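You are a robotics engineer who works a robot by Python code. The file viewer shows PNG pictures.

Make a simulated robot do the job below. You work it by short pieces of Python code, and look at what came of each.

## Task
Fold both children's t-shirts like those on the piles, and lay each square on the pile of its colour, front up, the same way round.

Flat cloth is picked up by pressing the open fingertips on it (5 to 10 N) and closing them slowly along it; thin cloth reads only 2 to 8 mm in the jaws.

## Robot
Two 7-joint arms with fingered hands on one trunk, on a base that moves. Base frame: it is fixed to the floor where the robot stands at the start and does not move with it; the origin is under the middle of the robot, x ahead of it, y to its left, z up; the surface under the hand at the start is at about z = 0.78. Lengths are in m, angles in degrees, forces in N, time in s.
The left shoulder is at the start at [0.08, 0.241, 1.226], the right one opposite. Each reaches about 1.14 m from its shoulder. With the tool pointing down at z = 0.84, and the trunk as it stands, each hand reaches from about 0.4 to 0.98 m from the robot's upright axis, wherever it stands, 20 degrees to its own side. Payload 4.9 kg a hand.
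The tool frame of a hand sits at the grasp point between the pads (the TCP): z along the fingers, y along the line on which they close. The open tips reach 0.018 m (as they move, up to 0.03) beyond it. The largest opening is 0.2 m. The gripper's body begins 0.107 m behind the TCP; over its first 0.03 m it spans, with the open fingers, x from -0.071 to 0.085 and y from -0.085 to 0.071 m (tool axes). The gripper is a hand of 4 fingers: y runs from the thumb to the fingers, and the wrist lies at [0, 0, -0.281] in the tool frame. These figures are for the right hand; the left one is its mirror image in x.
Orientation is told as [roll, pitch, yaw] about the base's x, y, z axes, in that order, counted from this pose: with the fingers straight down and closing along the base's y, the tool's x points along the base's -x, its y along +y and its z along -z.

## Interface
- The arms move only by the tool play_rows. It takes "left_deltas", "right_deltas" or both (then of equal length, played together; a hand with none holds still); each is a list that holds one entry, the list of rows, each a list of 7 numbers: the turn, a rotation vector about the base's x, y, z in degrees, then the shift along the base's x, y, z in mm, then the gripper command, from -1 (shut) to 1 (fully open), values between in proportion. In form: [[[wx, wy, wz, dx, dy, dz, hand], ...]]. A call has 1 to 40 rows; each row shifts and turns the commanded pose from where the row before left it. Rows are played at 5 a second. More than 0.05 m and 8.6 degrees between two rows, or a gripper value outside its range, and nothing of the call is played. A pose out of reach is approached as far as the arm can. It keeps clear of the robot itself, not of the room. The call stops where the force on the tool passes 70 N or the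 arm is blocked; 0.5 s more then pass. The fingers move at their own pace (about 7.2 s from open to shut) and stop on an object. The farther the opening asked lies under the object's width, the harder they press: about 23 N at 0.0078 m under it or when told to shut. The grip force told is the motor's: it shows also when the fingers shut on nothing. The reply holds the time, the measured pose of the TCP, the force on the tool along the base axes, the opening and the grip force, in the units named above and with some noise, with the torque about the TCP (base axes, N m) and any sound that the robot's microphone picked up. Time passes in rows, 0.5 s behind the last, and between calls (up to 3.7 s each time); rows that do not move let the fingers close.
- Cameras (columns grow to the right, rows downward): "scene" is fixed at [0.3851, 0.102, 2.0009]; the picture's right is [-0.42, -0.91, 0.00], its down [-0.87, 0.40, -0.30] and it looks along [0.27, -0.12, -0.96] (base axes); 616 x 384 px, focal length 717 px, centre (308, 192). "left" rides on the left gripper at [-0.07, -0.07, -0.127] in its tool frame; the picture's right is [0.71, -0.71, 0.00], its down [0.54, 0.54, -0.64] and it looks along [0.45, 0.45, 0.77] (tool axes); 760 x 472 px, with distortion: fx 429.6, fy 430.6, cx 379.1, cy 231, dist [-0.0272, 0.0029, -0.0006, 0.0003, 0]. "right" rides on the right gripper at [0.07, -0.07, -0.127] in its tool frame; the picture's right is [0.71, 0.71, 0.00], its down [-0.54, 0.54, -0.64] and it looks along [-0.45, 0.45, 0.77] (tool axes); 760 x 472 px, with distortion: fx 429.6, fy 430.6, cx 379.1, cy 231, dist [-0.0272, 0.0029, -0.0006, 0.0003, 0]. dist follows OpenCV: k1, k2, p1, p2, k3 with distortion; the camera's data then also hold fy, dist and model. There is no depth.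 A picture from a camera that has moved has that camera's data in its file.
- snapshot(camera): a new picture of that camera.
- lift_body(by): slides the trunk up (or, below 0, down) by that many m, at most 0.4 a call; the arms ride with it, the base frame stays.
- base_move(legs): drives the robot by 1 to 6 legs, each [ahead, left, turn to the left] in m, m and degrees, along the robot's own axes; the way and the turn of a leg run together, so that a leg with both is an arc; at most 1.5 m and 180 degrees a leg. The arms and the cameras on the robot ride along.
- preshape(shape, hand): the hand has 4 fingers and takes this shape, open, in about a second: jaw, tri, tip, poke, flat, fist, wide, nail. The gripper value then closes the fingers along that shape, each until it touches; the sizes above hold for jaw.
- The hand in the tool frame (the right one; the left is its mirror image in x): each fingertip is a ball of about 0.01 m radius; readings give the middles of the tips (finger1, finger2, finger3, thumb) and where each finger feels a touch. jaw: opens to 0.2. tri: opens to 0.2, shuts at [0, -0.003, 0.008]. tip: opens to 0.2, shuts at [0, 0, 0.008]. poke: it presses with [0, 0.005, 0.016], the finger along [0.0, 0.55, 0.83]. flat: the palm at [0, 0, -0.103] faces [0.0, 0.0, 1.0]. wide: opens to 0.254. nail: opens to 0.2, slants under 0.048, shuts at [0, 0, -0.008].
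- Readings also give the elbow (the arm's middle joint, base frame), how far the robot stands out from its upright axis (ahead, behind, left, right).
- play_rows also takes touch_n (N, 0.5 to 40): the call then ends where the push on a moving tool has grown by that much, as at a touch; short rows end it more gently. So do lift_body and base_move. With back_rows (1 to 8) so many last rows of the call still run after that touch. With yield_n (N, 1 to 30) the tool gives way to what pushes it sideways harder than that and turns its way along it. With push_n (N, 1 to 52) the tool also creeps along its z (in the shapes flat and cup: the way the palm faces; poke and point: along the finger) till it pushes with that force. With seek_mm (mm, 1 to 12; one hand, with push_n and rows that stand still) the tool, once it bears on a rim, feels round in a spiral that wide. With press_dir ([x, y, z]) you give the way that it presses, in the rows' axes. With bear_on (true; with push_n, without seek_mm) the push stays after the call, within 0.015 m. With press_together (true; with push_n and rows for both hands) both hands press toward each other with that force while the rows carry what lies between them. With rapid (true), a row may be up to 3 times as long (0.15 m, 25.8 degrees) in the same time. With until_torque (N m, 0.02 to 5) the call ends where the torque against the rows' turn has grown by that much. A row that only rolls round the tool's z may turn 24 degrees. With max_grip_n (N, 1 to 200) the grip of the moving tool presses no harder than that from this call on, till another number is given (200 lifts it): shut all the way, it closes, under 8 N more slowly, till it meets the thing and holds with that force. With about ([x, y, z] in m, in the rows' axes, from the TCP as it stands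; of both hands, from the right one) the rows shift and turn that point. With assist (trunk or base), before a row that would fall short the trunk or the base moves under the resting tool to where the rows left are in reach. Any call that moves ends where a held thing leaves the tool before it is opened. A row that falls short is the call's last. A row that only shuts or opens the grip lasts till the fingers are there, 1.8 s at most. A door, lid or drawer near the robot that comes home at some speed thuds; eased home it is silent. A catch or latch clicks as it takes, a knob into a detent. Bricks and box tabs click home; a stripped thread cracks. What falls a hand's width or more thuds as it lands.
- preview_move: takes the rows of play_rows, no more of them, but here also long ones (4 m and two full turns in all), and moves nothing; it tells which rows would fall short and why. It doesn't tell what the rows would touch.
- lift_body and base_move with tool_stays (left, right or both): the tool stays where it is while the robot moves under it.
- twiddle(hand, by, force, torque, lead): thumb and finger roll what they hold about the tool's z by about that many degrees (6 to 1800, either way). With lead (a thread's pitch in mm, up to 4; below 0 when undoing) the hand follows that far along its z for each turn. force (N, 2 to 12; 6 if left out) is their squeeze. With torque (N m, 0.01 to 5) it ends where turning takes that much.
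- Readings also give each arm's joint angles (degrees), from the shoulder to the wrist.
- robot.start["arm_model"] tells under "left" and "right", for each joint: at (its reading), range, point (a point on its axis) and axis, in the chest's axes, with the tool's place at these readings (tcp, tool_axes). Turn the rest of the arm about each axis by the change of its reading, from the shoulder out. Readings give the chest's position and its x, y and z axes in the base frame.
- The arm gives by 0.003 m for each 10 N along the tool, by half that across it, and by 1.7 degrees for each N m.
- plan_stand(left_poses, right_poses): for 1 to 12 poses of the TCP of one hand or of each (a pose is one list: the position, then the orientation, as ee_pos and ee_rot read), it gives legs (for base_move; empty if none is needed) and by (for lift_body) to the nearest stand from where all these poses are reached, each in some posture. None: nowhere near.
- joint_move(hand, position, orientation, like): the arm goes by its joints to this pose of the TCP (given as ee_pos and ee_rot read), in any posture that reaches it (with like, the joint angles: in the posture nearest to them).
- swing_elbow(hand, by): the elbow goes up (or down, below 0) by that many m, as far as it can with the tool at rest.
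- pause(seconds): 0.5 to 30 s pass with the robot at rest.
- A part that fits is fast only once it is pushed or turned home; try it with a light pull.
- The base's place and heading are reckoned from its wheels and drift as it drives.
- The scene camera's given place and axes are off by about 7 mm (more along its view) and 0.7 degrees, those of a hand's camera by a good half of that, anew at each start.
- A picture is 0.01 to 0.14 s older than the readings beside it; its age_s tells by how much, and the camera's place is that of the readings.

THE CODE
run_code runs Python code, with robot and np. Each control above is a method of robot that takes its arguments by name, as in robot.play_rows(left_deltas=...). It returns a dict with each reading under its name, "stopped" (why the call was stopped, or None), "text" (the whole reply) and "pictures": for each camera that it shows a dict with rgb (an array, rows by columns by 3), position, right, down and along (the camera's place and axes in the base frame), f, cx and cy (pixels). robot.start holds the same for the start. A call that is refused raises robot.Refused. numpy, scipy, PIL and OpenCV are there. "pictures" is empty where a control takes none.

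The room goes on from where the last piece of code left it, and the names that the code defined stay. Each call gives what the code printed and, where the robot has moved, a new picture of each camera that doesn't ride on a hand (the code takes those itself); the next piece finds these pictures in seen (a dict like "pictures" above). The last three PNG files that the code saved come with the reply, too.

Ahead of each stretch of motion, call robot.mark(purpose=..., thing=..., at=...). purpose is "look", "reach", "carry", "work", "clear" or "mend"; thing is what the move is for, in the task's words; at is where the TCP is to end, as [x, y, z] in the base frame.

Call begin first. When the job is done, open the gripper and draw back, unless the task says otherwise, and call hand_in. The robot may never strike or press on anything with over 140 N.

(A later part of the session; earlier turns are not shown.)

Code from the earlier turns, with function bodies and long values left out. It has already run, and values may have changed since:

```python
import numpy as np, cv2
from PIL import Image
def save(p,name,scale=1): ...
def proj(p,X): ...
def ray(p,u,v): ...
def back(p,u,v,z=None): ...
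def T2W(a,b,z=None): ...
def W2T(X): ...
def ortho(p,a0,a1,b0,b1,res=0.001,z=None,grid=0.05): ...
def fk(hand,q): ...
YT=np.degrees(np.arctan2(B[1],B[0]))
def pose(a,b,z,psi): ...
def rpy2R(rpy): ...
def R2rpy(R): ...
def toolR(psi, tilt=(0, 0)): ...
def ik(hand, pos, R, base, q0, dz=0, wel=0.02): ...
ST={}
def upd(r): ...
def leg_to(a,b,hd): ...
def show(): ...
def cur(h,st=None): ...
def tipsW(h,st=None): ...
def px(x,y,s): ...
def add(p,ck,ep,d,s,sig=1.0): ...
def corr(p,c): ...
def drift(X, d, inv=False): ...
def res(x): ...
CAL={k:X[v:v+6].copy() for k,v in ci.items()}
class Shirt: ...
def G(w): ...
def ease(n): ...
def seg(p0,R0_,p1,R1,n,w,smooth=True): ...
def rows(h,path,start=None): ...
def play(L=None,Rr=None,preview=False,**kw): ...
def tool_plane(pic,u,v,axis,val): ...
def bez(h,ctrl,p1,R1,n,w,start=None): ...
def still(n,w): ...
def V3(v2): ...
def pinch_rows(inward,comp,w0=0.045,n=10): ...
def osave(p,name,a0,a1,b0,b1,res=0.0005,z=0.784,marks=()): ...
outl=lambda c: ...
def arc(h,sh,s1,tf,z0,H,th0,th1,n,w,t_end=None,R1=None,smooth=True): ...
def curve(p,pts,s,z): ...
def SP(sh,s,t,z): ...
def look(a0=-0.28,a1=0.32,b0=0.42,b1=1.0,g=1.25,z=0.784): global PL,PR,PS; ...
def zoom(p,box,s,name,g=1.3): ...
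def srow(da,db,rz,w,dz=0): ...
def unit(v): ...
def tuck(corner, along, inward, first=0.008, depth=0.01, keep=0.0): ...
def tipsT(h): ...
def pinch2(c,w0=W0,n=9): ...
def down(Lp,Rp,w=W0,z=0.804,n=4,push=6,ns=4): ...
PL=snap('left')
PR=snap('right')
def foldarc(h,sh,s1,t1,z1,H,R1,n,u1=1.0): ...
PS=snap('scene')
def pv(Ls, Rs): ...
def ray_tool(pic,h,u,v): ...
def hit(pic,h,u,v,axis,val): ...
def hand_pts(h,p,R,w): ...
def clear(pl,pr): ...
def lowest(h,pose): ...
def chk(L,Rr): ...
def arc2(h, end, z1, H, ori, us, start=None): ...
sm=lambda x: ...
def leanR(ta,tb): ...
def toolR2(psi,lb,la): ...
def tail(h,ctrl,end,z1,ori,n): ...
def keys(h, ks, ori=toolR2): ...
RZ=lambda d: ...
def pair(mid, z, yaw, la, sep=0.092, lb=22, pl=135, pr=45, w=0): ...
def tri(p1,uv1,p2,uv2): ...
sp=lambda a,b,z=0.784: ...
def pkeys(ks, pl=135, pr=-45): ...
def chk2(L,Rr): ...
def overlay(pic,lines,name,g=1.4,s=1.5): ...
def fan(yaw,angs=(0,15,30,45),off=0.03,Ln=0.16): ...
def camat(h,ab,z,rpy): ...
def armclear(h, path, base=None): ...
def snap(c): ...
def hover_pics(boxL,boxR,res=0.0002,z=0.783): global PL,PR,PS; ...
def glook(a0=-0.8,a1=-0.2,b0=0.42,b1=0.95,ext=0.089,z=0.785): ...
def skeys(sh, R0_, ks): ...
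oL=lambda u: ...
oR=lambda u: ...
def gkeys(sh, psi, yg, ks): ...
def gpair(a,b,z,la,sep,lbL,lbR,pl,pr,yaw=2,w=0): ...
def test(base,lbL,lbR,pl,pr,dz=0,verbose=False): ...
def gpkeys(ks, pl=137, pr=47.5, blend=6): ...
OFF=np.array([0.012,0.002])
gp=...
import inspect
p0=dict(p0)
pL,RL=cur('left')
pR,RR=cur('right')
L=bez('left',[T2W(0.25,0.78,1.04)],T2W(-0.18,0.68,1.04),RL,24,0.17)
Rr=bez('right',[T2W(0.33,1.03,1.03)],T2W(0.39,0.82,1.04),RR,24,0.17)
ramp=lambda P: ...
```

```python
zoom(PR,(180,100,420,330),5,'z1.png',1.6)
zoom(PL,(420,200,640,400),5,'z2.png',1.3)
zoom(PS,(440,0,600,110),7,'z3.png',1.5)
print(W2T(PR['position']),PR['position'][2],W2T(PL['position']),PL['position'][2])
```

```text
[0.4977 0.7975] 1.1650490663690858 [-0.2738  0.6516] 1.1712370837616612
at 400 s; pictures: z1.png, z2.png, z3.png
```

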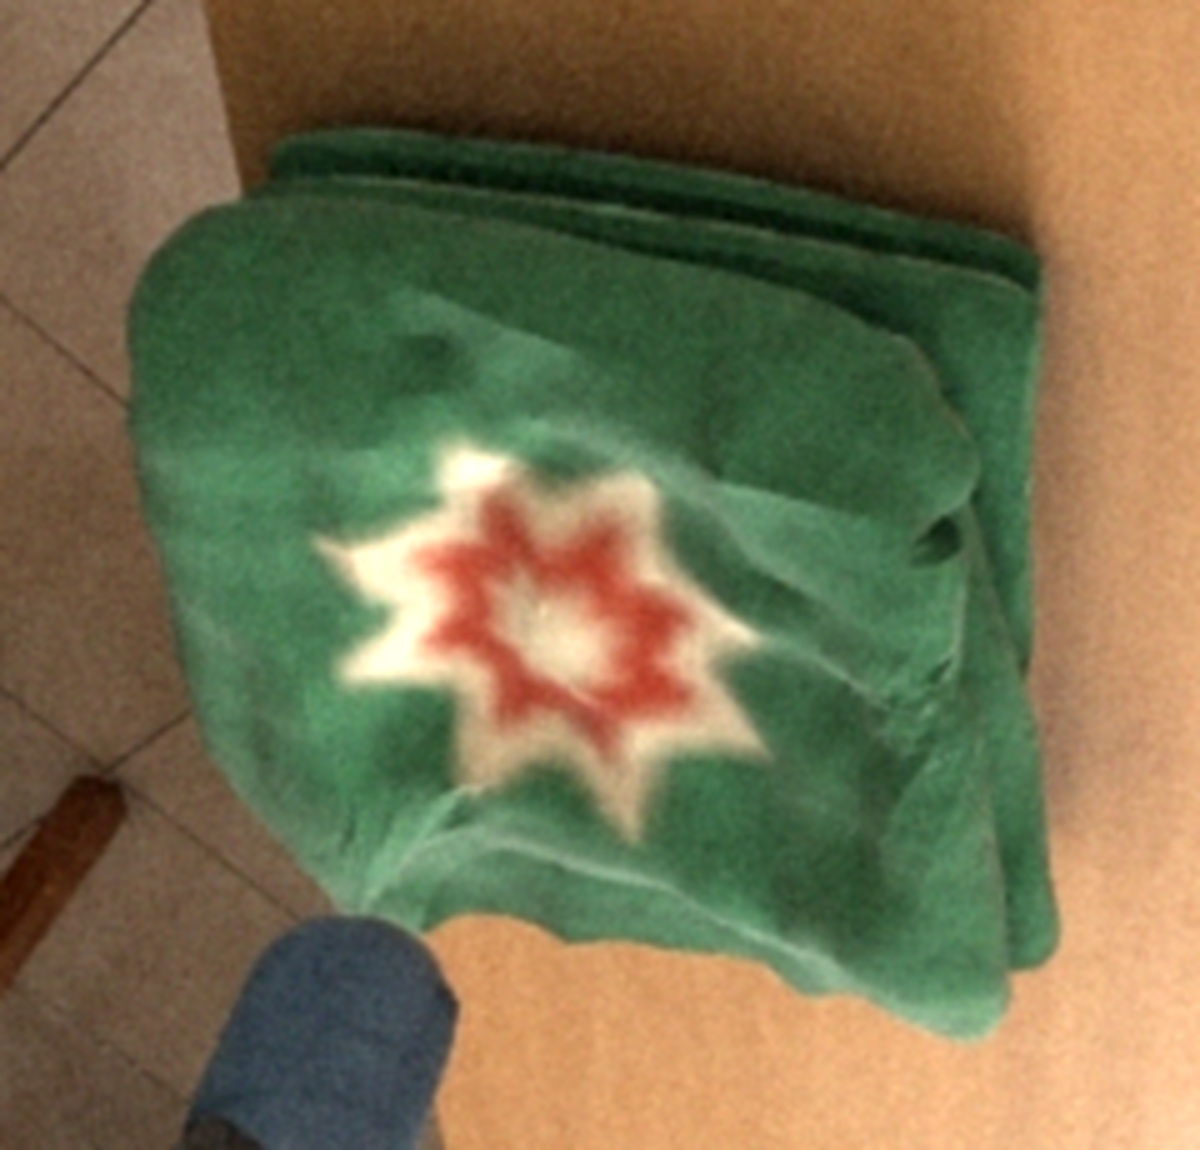

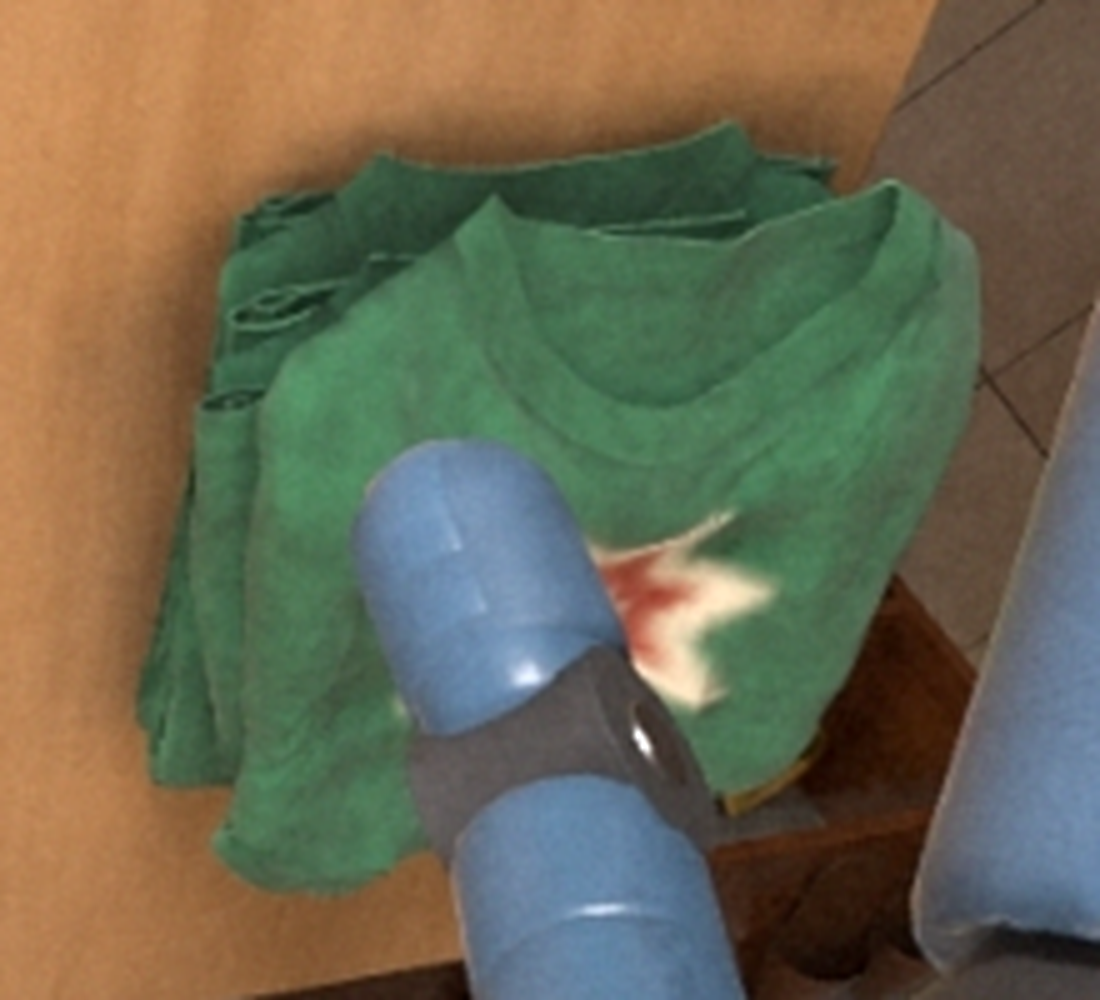

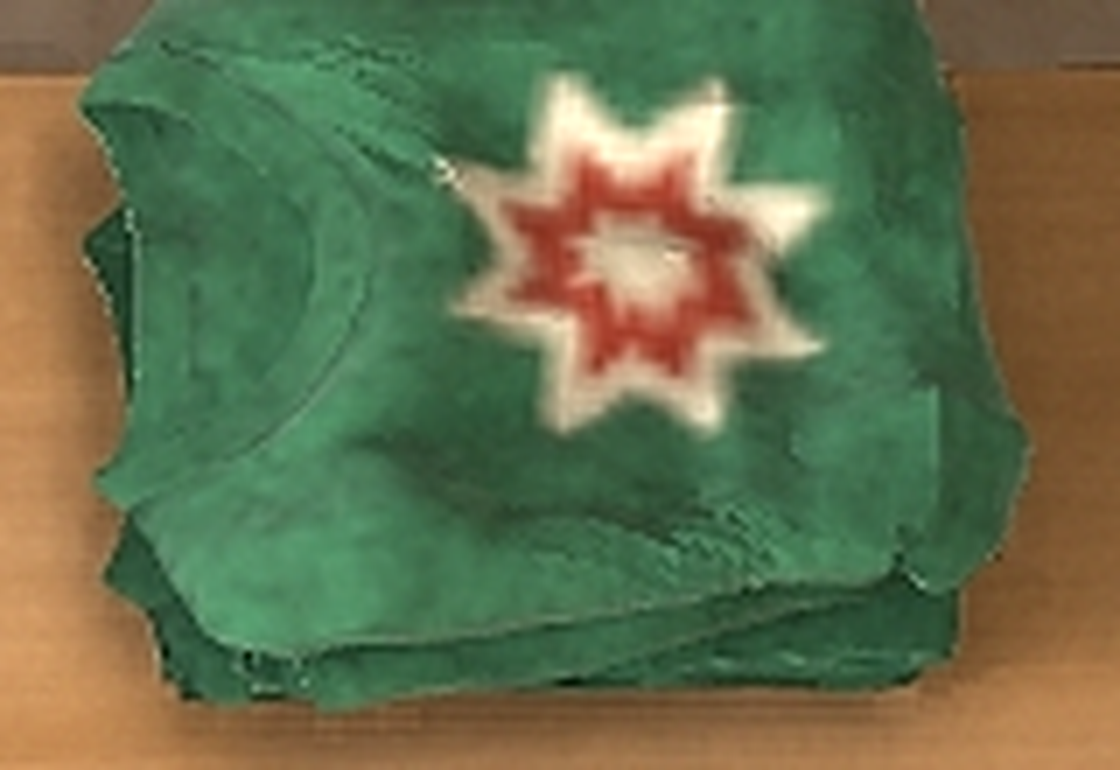

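```python
r_=lambda x,y:(180+x/5-0.4,100+y/5-0.4); l_=lambda x,y:(420+x/5-0.4,200+y/5-0.4); s_=lambda x,y:(440+x/7-0.43,y/7-0.43)
print('star centre',tri(PR,r_(555,630),PS,s_(635,260)))
for nm,a,b in [('tip collar-near',(635,840),(450,310)),('tip near1',(770,755),(560,435)),('tip near2',(765,640),(712,435)),('tip fold1',(645,478),(825,347)),('tip fold2',(455,440),(828,195)),('tip far1',(315,540),(718,78)),('tip far2',(338,682),(560,72)),('tip collar far',(465,790),(435,160))]:
    print(nm,tri(PR,r_(*a),PS,s_(*b)))
print('collar near',tri(PL,l_(495,197),PS,s_(97,483)),tri(PL,l_(495,197),PR,r_(810,992)))
print('collar far',tri(PL,l_(890,182),PS,s_(80,102)))
print('shoulder near',tri(PR,r_(985,1030),PS,s_(225,640)),tri(PR,r_(985,1030),PL,l_(285,360)))
print('fold near',tri(PR,r_(975,480),PS,s_(935,590)),tri(PR,r_(975,480),PL,l_(218,845)))
print('fold near bulge',tri(PR,r_(905,338),PS,s_(1028,450)))
print('far shoulder',tri(PR,r_(215,760),PL,l_(975,250)))
print('far fold',tri(PR,r_(150,255),PL,l_(790,770)))
print('pile collar (bottom?)',tri(PL,l_(382,153),PS,s_(105,572)),tri(PL,l_(733,122),PS,s_(85,245)))
osave(PR,'o2.png',-0.05,0.35,0.78,1.12,0.0005,0.835,[gp])
osave(PL,'o3.png',-0.05,0.35,0.78,1.12,0.0005,0.835,[gp])
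```

```text
star centre (array([0.1722, 0.9601, 0.8391]), 0.0042)
tip collar-near (array([0.1198, 0.9409, 0.8496]), 0.0031)
tip near1 (array([0.1476, 0.9099, 0.8406]), 0.0032)
tip near2 (array([0.1856, 0.9087, 0.8432]), 0.0025)
tip fold1 (array([0.2193, 0.9358, 0.8376]), 0.0035)
tip fold2 (array([0.2232, 0.9766, 0.8414]), 0.0054)
tip far1 (array([0.1955, 1.0081, 0.8489]), 0.003)
tip far2 (array([0.1541, 1.0094, 0.8502]), 0.0029)
tip collar far (array([0.1207, 0.9855, 0.8461]), 0.0043)
collar near (array([0.0352, 0.9139, 0.8109]), 0.0003) (array([0.0311, 0.9092, 0.8155]), 0.002)
collar far (array([0.037 , 1.0196, 0.82  ]), 0.0034)
shoulder near (array([0.0588, 0.8563, 0.8364]), 0.0015) (array([0.0574, 0.8548, 0.8344]), 0.0023)
fold near (array([0.2378, 0.8649, 0.8426]), 0.0031) (array([0.2367, 0.8639, 0.8403]), 0.0001)
fold near bulge (array([0.2652, 0.8898, 0.8459]), 0.0256)
far shoulder (array([0.076 , 1.0715, 0.8105]), 0.0094)
far fold (array([0.2503, 1.0458, 0.8369]), 0.0136)
pile collar (bottom?) (array([0.0428, 0.9016, 0.7803]), 0.003) (array([0.0436, 0.9995, 0.7822]), 0.0007)
at 400 s; pictures: o2.png, o3.png
```

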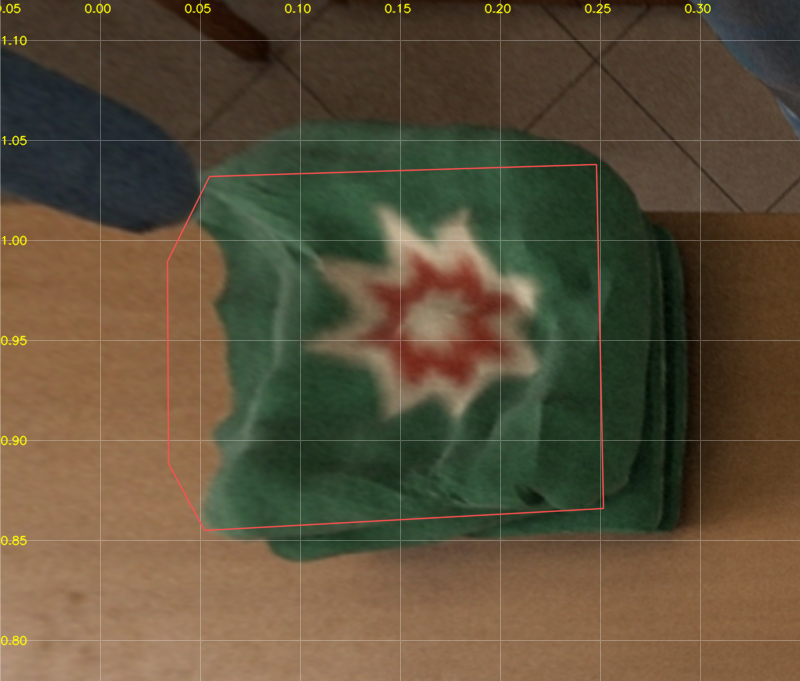

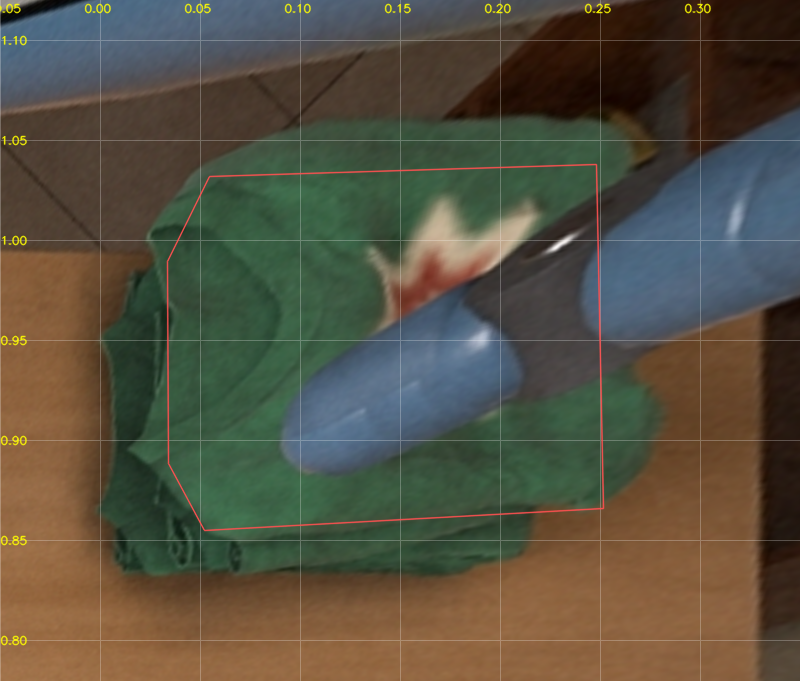

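```python
print('lower layer near corner',tri(PR,r_(1052,955),PS,s_(322,706)),tri(PR,r_(1052,955),PL,l_(200,403)),tri(PS,s_(322,706),PL,l_(200,403)))
print('pile top shirt fold near corner',tri(PR,r_(1035,298),PS,s_(952,655)),tri(PR,r_(1035,298),PL,l_(155,783)))
print('pile bottom near shoulder',tri(PS,s_(180,695),PL,l_(240,218)))
for z in (0.78,0.795,0.81):
    print(z,'pile far fold corner top',W2T(back(PR,*r_(262,190),z)).round(4),'bottom',W2T(back(PR,*r_(280,145),z)).round(4),'near top',W2T(back(PR,*r_(1035,298),z)).round(4),'near bottom',W2T(back(PR,*r_(1038,255),z)).round(4),'far shoulder bottom',W2T(back(PL,*l_(833,162),z)).round(4))
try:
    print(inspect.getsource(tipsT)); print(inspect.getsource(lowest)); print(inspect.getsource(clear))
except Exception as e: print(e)
print([k for k in ST.keys()])
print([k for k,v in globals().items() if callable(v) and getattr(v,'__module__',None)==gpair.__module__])
```

```text
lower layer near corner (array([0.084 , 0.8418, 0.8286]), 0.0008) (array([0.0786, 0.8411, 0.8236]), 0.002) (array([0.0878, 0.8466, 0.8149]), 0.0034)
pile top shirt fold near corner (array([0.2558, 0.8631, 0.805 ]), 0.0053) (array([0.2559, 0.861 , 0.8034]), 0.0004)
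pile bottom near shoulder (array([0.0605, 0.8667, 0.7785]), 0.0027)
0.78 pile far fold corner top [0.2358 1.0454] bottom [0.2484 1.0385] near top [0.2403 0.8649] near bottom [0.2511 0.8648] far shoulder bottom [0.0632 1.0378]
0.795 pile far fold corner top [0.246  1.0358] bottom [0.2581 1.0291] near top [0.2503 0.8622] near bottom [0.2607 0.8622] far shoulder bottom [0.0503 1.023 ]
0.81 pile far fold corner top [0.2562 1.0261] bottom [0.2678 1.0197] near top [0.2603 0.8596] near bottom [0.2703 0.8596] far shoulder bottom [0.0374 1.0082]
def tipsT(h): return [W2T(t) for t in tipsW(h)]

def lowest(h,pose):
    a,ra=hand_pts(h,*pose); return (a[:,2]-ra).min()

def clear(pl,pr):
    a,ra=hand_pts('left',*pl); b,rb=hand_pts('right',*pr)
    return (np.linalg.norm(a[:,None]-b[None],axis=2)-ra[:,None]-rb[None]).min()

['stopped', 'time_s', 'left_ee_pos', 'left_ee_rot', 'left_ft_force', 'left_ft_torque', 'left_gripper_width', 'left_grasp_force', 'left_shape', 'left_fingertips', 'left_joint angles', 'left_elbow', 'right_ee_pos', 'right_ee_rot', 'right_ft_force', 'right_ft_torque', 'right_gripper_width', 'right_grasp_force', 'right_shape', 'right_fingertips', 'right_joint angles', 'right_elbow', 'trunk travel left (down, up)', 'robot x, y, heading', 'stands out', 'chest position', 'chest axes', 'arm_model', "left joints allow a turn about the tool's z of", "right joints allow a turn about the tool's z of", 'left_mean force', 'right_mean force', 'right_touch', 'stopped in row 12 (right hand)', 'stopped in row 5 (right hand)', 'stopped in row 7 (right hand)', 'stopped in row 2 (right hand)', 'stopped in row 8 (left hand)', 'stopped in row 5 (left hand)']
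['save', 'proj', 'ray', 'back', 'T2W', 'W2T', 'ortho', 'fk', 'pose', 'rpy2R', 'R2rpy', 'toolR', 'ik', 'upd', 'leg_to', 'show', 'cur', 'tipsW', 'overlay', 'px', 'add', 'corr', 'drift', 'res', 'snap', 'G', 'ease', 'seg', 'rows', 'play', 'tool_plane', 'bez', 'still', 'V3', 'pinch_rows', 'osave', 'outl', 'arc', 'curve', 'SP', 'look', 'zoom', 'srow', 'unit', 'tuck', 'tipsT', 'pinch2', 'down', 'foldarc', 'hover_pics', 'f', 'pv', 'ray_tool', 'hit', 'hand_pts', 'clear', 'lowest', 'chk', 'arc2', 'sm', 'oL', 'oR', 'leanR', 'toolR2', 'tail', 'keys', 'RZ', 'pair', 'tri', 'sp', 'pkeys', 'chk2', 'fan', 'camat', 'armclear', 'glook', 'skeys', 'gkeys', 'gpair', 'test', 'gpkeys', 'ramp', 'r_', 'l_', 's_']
at 400 s; pictures: none, as the robot has not moved
```

```python
x,y,hh=ST['robot x, y, heading']; bb=(*W2T([x,y]),hh-YT)
q0=np.array(ST['right_joint angles'])
for lb in (-15,-22,-28,-35):
    for psi in (45,):
        R=toolR2(psi,lb,0); p=T2W(0.135,1.12,0.84)
        P,ra=hand_pts('right',p,R,0.093)
        T=np.array([np.r_[W2T(v),v[2]] for v in P])
        out=[]
        for z in (0.815,0.825,0.835,0.845,0.855,0.87):
            d=ra**2-(T[:,2]-z)**2; ok=d>0
            out.append(round(float((T[ok,1]-np.sqrt(d[ok])).min()),4) if ok.any() else None)
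        q,e,el=ik('right',T2W(0.135,1.14,0.84),R,bb,q0)
        print(lb,psi,'low',round(float((T[:,2]-ra).min()),4),out,'ik',np.round(e,4),q.round(0))
```

```text
-15 45 low 0.8119 [1.0763, 1.0619, 1.0533, 1.0474, 1.0411, 1.0352] ik 0.0396 [   0.   83. -102.   11.   93.  -61. -107.]
-22 45 low 0.8076 [1.0696, 1.056, 1.0479, 1.0401, 1.0332, 1.0314] ik 0.0236 [  -0.   82.  -96.   11.   84.  -58. -105.]
-28 45 low 0.8042 [1.061, 1.0514, 1.0419, 1.0326, 1.0306, 1.0276] ik 0.0101 [  -1.   82. -100.   11.   83.  -54. -102.]
-35 45 low 0.8005 [1.0559, 1.044, 1.0321, 1.0294, 1.0248, 1.0198] ik 0.0 [   5.   83. -106.   27.   75.  -50.  -87.]
at 400 s; pictures: none, as the robot has not moved
```

```python
pR,RR=cur('right')
Rp=toolR2(45,-29,0)
A1=bez('right',[T2W(0.22,1.02,1.04),T2W(0.135,1.125,0.97)],T2W(0.135,1.117,0.849),Rp,17,0.2)
A2=[(T2W(0.135,b,0.849),Rp,0.2) for b in np.linspace(1.117,1.090,7)[1:]]
r=play(None,A1+A2,preview=True)
print(armclear('right',A1+A2))
def flat_pts(p,R):
    out=[]
    for az in (0,90,180,270):
        c,s=np.cos(np.radians(az)),np.sin(np.radians(az))
        for t in np.linspace(0,1,20): out.append([0.053*c,0.053*s,0.019-0.134*t,0.010+0.007*t])
    o=np.array(out); P=p+o[:,:3]@R.T
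    return np.array([np.r_[W2T(v),v[2]] for v in P]),o[:,3]
for p,R,w in (A1+A2)[9:]:
    T,ra=flat_pts(p,R); out=[]
    for z in (0.815,0.825,0.835,0.845,0.855):
        d=ra**2-(T[:,2]-z)**2; ok=d>0
        out.append(round(float((T[ok,1]-np.sqrt(d[ok])).min()),4) if ok.any() else None)
    print(np.r_[W2T(p),p[2]].round(3),'low',round(float((T[:,2]-ra).min()),3),out)
print(T[::20].round(3))
```

```text
every row is in reach
right fingertips at the last pose, as now bent (base frame): [[0.856, -0.616, 0.809], [0.912, -0.494, 0.809], [1.018, -0.544, 0.873], [0.963, -0.665, 0.873]]
([0.534, 0.532, 0.528, 0.523, 0.515, 0.506, 0.493, 0.478, 0.461, 0.442, 0.422, 0.401, 0.379, 0.359, 0.342, 0.327, 0.315, 0.315, 0.315, 0.315, 0.315, 0.315, 0.315], array([  13.,   86., -106.,   44.,   75.,  -57.,  -80.]), array([0.394, 0.643, 1.187]))
[0.174 1.076 0.966] low 0.923 [None, None, None, None, None]
[0.161 1.091 0.949] low 0.905 [None, None, None, None, None]
[0.151 1.102 0.93 ] low 0.886 [None, None, None, None, None]
[0.144 1.11  0.912] low 0.867 [None, None, None, None, None]
[0.139 1.114 0.893] low 0.849 [None, None, None, None, 1.0816]
[0.137 1.117 0.876] low 0.832 [None, None, 1.0857, 1.0798, 1.0731]
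[0.135 1.117 0.861] low 0.817 [None, 1.0835, 1.077, 1.0705, 1.0646]
[0.135 1.117 0.849] low 0.804 [1.0812, 1.0752, 1.069, 1.0624, 1.0564]
[0.135 1.112 0.849] low 0.804 [1.0767, 1.0707, 1.0645, 1.0579, 1.0519]
[0.135 1.108 0.849] low 0.804 [1.0722, 1.0662, 1.06, 1.0534, 1.0474]
[0.135 1.103 0.849] low 0.804 [1.0677, 1.0617, 1.0555, 1.0489, 1.0429]
[0.135 1.099 0.849] low 0.804 [1.0632, 1.0572, 1.051, 1.0444, 1.0384]
[0.135 1.094 0.849] low 0.804 [1.0587, 1.0527, 1.0465, 1.0399, 1.0339]
[0.135 1.09  0.849] low 0.804 [1.0542, 1.0482, 1.042, 1.0354, 1.0294]
[[0.172 1.066 0.814]
 [0.098 1.066 0.814]
 [0.098 1.132 0.851]
 [0.172 1.132 0.851]]
at 400 s; pictures: scene
```

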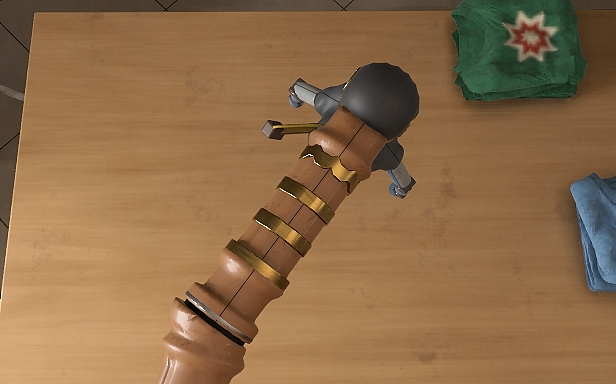

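```python
robot.mark(purpose='reach',thing='far side of the green t-shirt, to pat it square on its pile',at=[float(x) for x in T2W(0.135,1.116,0.849)])
r=upd(robot.preshape(shape='flat',hand='right')); show()
print(r['right_fingertips'], r['right_shape'], G(0.2))
print(r['text'][:1500])
```

```text
left T [-0.1808  0.6807] z 1.0403 rpy [-10.7, 6.6, 112.4] psi 137.1 w 0.1677 gf 0.1 F [-2.4, -0.6, -0.1] q [55.0, 94.2, -82.6, 107.5, 86.6, -87.2, -94.8]
right T [0.3906 0.8196] z 1.0405 rpy [-7.3, -10.2, 23.9] psi 48.6 w 0.0 gf 0.0 F [3.5, 0.2, -1.0] q [59.8, 106.9, -90.7, 109.9, 94.7, -76.7, -71.7]
base [0.2539 0.0589] 15.19 t 400.5 stopped None
[[0.038, 0.0047, 0.0201], [-0.0008, 0.0358, 0.0198], [-0.0387, 0.0038, 0.0199], [0.0001, 0.0248, -0.0083]] flat 1.0
time_s: 400.5
left_ee_pos: [0.694, -0.12, 1.0403]
left_ee_rot: [-10.7, 6.6, 112.4]
left_ft_force: [-2.4, -0.6, -0.1]
left_ft_torque: [0.2, -0.48, -0.03]
left_gripper_width: 0.1677
left_grasp_force: 0.1
left_shape: jaw
left_fingertips: [[-0.0937, 0.0002, 0.0087], [0.0002, 0.0949, 0.0087], [0.0935, -0.0002, 0.0093], [0.0003, -0.0956, 0.0083]]
left_joint angles: [55.0, 94.2, -82.6, 107.5, 86.6, -87.2, -94.8]
left_elbow: [0.405, 0.26, 1.263]
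right_ee_pos: [0.5815, -0.6972, 1.0405]
right_ee_rot: [-7.3, -10.2, 23.9]
right_ft_force: [3.5, 0.2, -1.0]
right_ft_torque: [-0.1, 0.61, 0.01]
right_gripper_width: 0.0
right_grasp_force: 0.0
right_shape: flat
right_fingertips: [[0.038, 0.0047, 0.0201], [-0.0008, 0.0358, 0.0198], [-0.0387, 0.0038, 0.0199], [0.0001, 0.0248, -0.0083]]
right_joint angles: [59.8, 106.9, -90.7, 109.9, 94.7, -76.7, -71.7]
right_elbow: [0.179, -0.891, 1.355]
trunk travel left (down, up): [-0.243, 0.597]
robot x, y, heading: [-0.0525, -0.2553, -9.5]
stands out: [0.81, 0.3, 0.64, 0.7]
chest position: [-0.0514, -0.28, 1.2282]
chest axes: [[0.9869, -0.161, -0.0046], [0.1611, 0.9867, 0.0196], [0.0014, -0.0201, 0.9998]]
at 401 s; pictures: scene
```

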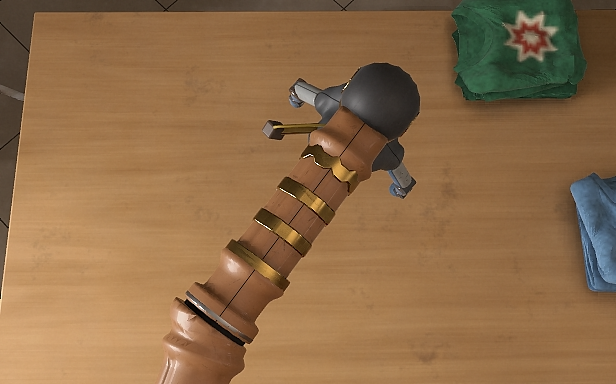

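```python
p=snap('right'); Image.fromarray(np.clip(p['rgb']*1.4,0,255).astype(np.uint8)).resize((1140,708),Image.LANCZOS).save('r.png')
tipsF=np.array(r['right_fingertips'])
def flat_pts(p,R):
    out=[]
    bases=np.array([[0.053,0,-0.115],[0,0.053,-0.115],[-0.053,0,-0.115],[0,-0.053,-0.115]])
    for tp,bs in zip(tipsF,bases):
        for t in np.linspace(0,1,28): out.append([*(tp+(bs-tp)*t),0.010+0.007*t])
    o=np.array(out); P=p+o[:,:3]@R.T
    return np.array([np.r_[W2T(v),v[2]] for v in P]),o[:,3]
def face(p,R):
    T,ra=flat_pts(p,R); res=[]
    for k in (0,1):
        Tk,rk=T[28*k:28*k+28],ra[28*k:28*k+28]; out=[]
        for z in (0.815,0.825,0.835,0.845,0.855):
            d=rk**2-(Tk[:,2]-z)**2; ok=d>0
            out.append(round(float((Tk[ok,1]-np.sqrt(d[ok])).min()),4) if ok.any() else None)
        res.append(out)
    return res,round(float((T[:,2]-ra).min()),3),T[::28].round(3).tolist()
for psi in (45,39):
    for lb in (-22,-25):
        print(psi,lb,face(T2W(0.13,1.105,0.845),toolR2(psi,lb,0)))
        print('   ik',ik('right',T2W(0.13,1.106,0.845),toolR2(psi,lb,0),bb,q0)[:2])
```

```text
45 -22 ([[1.0732, 1.068, 1.0628, 1.0573, 1.0519], [1.0795, 1.0734, 1.0676, 1.062, 1.0559]], 0.805, [[0.154, 1.085, 0.815], [0.104, 1.089, 0.817], [0.1, 1.135, 0.836], [0.113, 1.086, 0.846]])
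   ik (array([  -1.4416,   82.8501,  -98.7527,   11.1874,   86.2317,  -61.0189, -103.5221]), np.float64(0.004951788189002657))
45 -25 ([[1.0741, 1.0679, 1.0618, 1.056, 1.0499], [1.08, 1.0736, 1.067, 1.0603, 1.0539]], 0.804, [[0.154, 1.086, 0.814], [0.104, 1.091, 0.817], [0.1, 1.136, 0.837], [0.113, 1.086, 0.845]])
   ik (array([   2.889 ,   83.5814, -101.4072,   21.1352,   83.2102,  -59.1998,  -96.1322]), np.float64(7.795009660819913e-05))
39 -22 ([[1.0707, 1.0654, 1.0597, 1.0542, 1.0489], [1.0827, 1.077, 1.0711, 1.0654, 1.0599]], 0.804, [[0.15, 1.082, 0.814], [0.102, 1.092, 0.818], [0.103, 1.138, 0.837], [0.111, 1.087, 0.847]])
   ik (array([ -1.4442,  82.8473, -98.7277,  11.1818,  86.2087, -61.0214, -97.5254]), np.float64(0.004949957864252336))
39 -25 ([[1.0713, 1.0649, 1.0589, 1.0527, 1.0465], [1.0837, 1.077, 1.0707, 1.0641, 1.0576]], 0.803, [[0.15, 1.084, 0.813], [0.102, 1.094, 0.818], [0.103, 1.139, 0.839], [0.111, 1.087, 0.846]])
   ik (array([   2.8906,   83.5688, -101.3366,   21.1341,   83.1409,  -59.2136,  -90.1345]), np.float64(7.578260424242626e-05))
at 401 s; pictures: r.png
```

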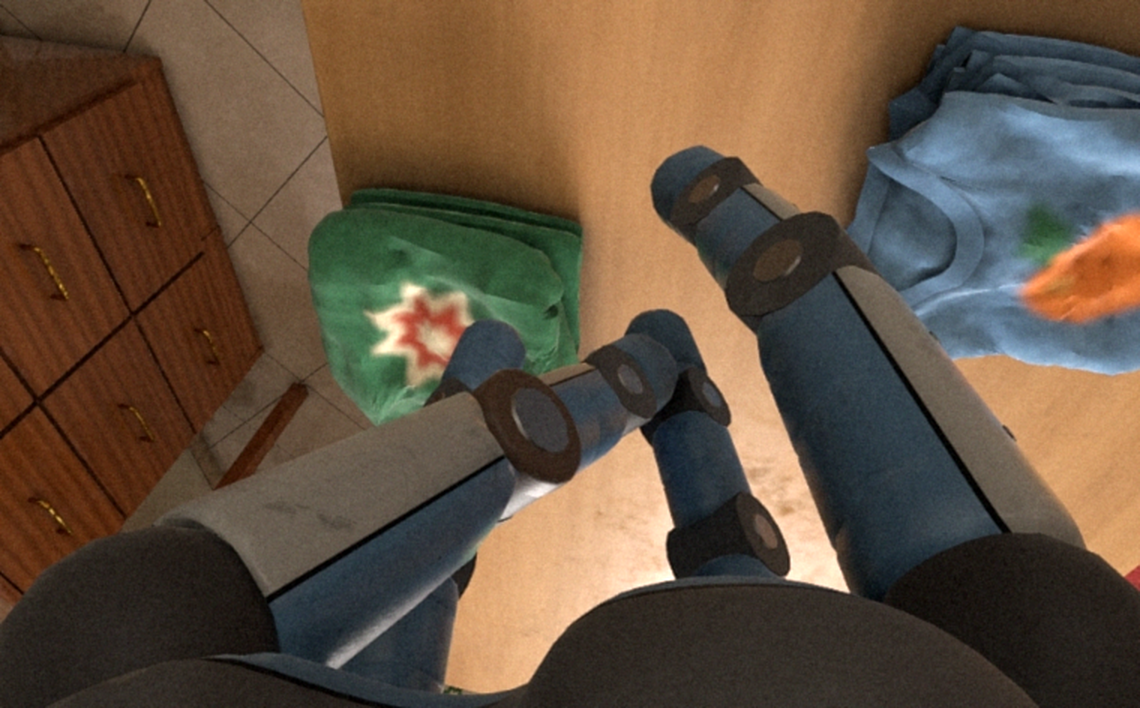

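```python
Rp=toolR2(51,-26,0)
print(face(T2W(0.125,1.110,0.844),Rp)); print(face(T2W(0.125,1.080,0.844),Rp))
A1=bez('right',[T2W(0.21,1.02,1.04),T2W(0.125,1.117,0.96)],T2W(0.125,1.110,0.844),Rp,16,0.2)
A2=[(T2W(0.125,b,0.844),Rp,0.2) for b in (1.107,1.102,1.096,1.090,1.084,1.080)]
for p,R,w in A1[8:]: print(np.r_[W2T(p),p[2]].round(3),face(p,R)[:2])
r=play(None,A1+A2,preview=True)
if 'every row is in reach' in r['text']:
    r=play(None,A1)
    look(-0.1,0.35,0.78,1.1,g=1.4,z=0.835); zoom(PL,(420,200,700,420),4,'z2.png',1.3)
    Image.fromarray(np.clip(PR['rgb']*1.5,0,255).astype(np.uint8)).resize((1140,708),Image.LANCZOS).save('r.png')
    print(ST['right_fingertips'])
```

```text
([[1.0819, 1.0755, 1.0694, 1.0636, 1.0572], [1.0817, 1.0744, 1.0677, 1.0605, 1.0537]], 0.804, [[0.152, 1.094, 0.814], [0.102, 1.094, 0.814], [0.093, 1.138, 0.835], [0.109, 1.089, 0.843]])
([[1.0519, 1.0455, 1.0394, 1.0336, 1.0272], [1.0517, 1.0444, 1.0377, 1.0305, 1.0237]], 0.804, [[0.152, 1.064, 0.814], [0.102, 1.064, 0.814], [0.093, 1.108, 0.835], [0.109, 1.059, 0.843]])
[0.171 1.063 0.968] ([[None, None, None, None, None], [None, None, None, None, None]], 0.929)
[0.156 1.08  0.95 ] ([[None, None, None, None, None], [None, None, None, None, None]], 0.91)
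[0.144 1.093 0.93 ] ([[None, None, None, None, None], [None, None, None, None, None]], 0.89)
[0.136 1.101 0.91 ] ([[None, None, None, None, None], [None, None, None, None, None]], 0.87)
[0.13  1.107 0.89 ] ([[None, None, None, None, 1.0824], [None, None, None, None, 1.0827]], 0.85)
[0.127 1.11  0.872] ([[None, None, 1.0868, 1.0803, 1.0742], [None, None, 1.0873, 1.0799, 1.0731]], 0.832)
[0.125 1.11  0.857] ([[None, 1.0836, 1.0775, 1.0717, 1.0653], [None, 1.0836, 1.0768, 1.0698, 1.0628]], 0.817)
[0.125 1.11  0.844] ([[1.0819, 1.0755, 1.0694, 1.0636, 1.0572], [1.0817, 1.0744, 1.0677, 1.0605, 1.0537]], 0.804)
every row is in reach
right fingertips at the last pose, as now bent (base frame): [[0.903, -0.582, 0.813], [0.924, -0.537, 0.814], [0.968, -0.546, 0.835], [0.916, -0.542, 0.842]]
left T [-0.1798  0.6807] z 1.04 rpy [-10.4, 6.8, 112.4] psi 137.1 w 0.1677 gf 0.0 F [-1.6, 0.4, -0.5] q [55.0, 94.3, -82.2, 107.7, 87.0, -87.3, -94.6]
right T [0.125  1.1098] z 0.8436 rpy [-20.6, -16.1, 29.1] psi 53.8 w 0.0 gf 0.2 F [2.6, 3.0, -1.2] q [-1.4, 82.9, -97.8, 16.5, 78.1, -59.9, -101.7]
base [0.254 0.059] 15.19 t 404.9 stopped None
[[0.0322, 0.0043, 0.0193], [-0.001, 0.0373, 0.0192], [-0.0331, 0.0045, 0.0189], [0.0004, 0.0276, -0.0107]]
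at 405 s; pictures: scene, o1.png, z2.png, r.png
```

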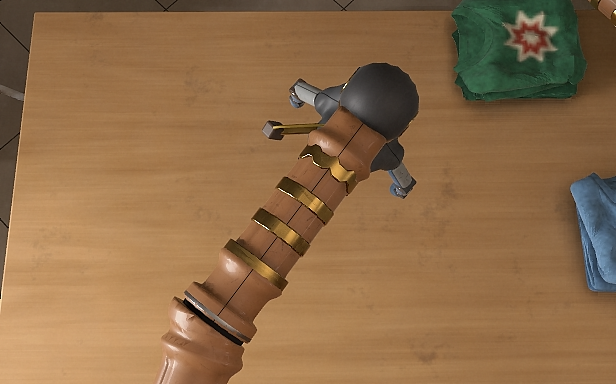

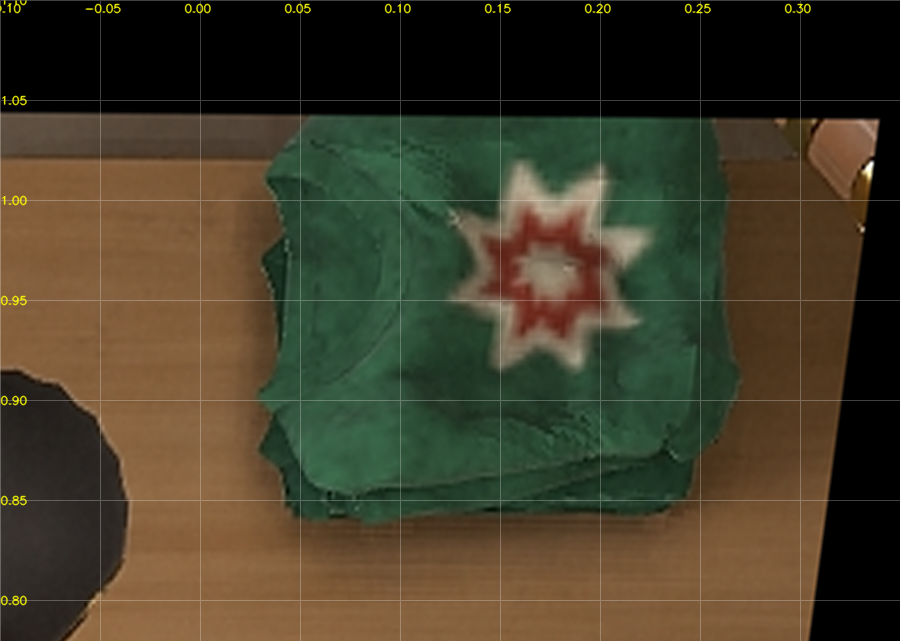

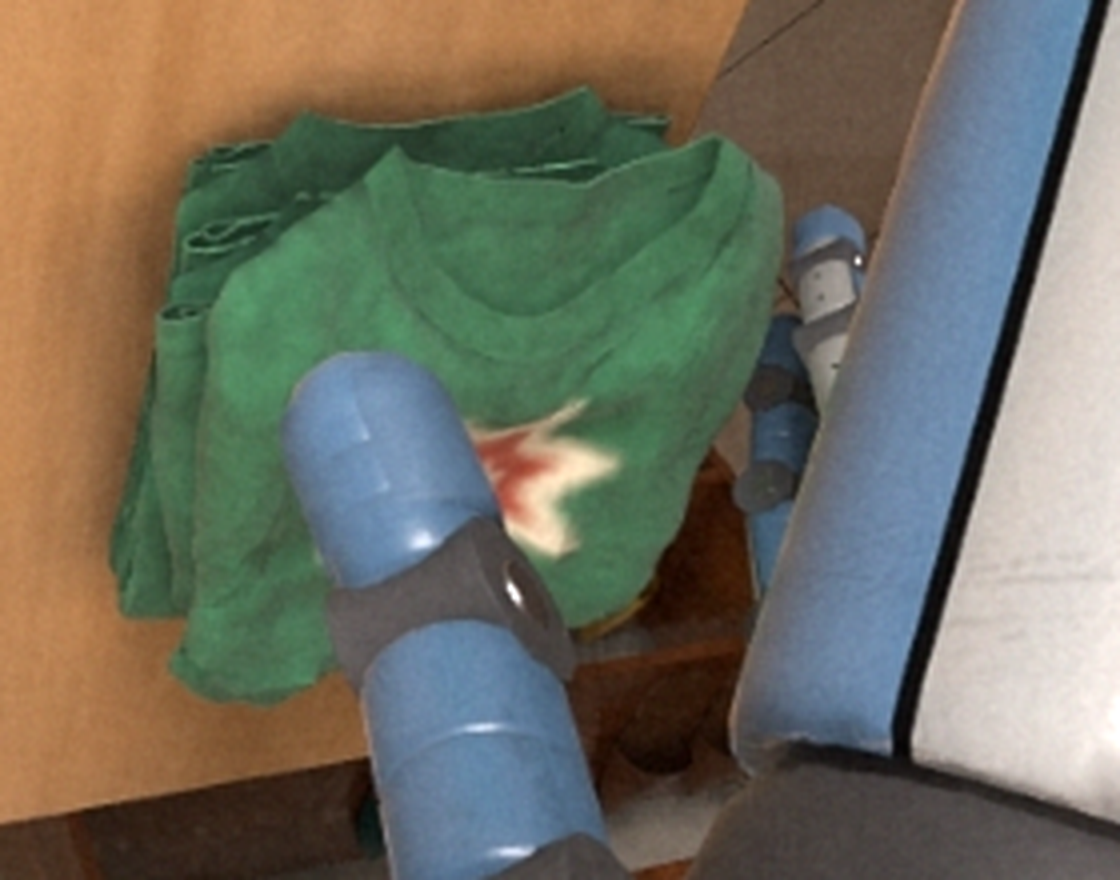

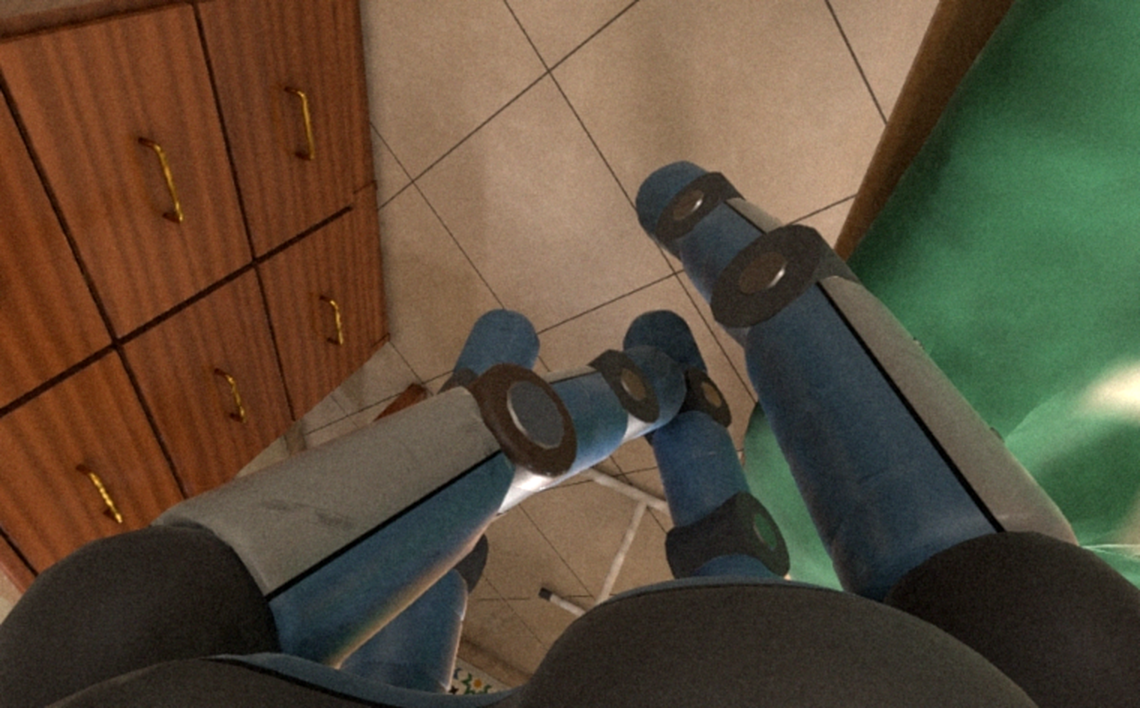

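```python
tipsF=np.array(ST['right_fingertips'])
Rp2=toolR2(48,-26,0)
A2=[(T2W(0.125,b,0.844),toolR2(ps,-26,0),0.2) for b,ps in zip((1.106,1.100,1.094,1.088,1.082,1.078),(50.5,49.5,48.5,48,47.5,47.5))]
print(face(*A2[-1][:2]))
robot.mark(purpose='work',thing='green t-shirt: pat its far side square with the pile',at=[float(x) for x in A2[-1][0]])
r=play(None,A2)
look(-0.1,0.35,0.78,1.1,g=1.4,z=0.835); osave(PS,'o1.png',-0.1,0.35,0.78,1.1,0.0005,0.835,[gp]); zoom(PL,(420,200,700,420),4,'z2.png',1.3)
Image.fromarray(np.clip(PR['rgb']*1.5,0,255).astype(np.uint8)).resize((1140,708),Image.LANCZOS).save('r.png')
```

```text
([[1.0526, 1.0462, 1.0392, 1.0328, 1.026], [1.0504, 1.0435, 1.0367, 1.03, 1.023]], 0.805, [[0.146, 1.064, 0.816], [0.099, 1.062, 0.815], [0.098, 1.103, 0.835], [0.107, 1.055, 0.845]])
left T [-0.1809  0.6805] z 1.0401 rpy [-10.4, 6.9, 112.4] psi 137.1 w 0.1677 gf 0.1 F [-1.4, -0.2, -0.6] q [55.1, 94.1, -82.4, 107.7, 86.9, -87.2, -94.6]
right T [0.1245 1.0776] z 0.8442 rpy [-20.1, -17.0, 26.2] psi 50.9 w 0.1954 gf 0.1 F [2.4, -1.0, -1.1] q [9.3, 82.9, -95.8, 40.9, 67.4, -64.6, -84.0]
base [0.2539 0.0589] 15.19 t 407.2 stopped None
at 408 s; pictures: scene, o1.png, z2.png, r.png
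```

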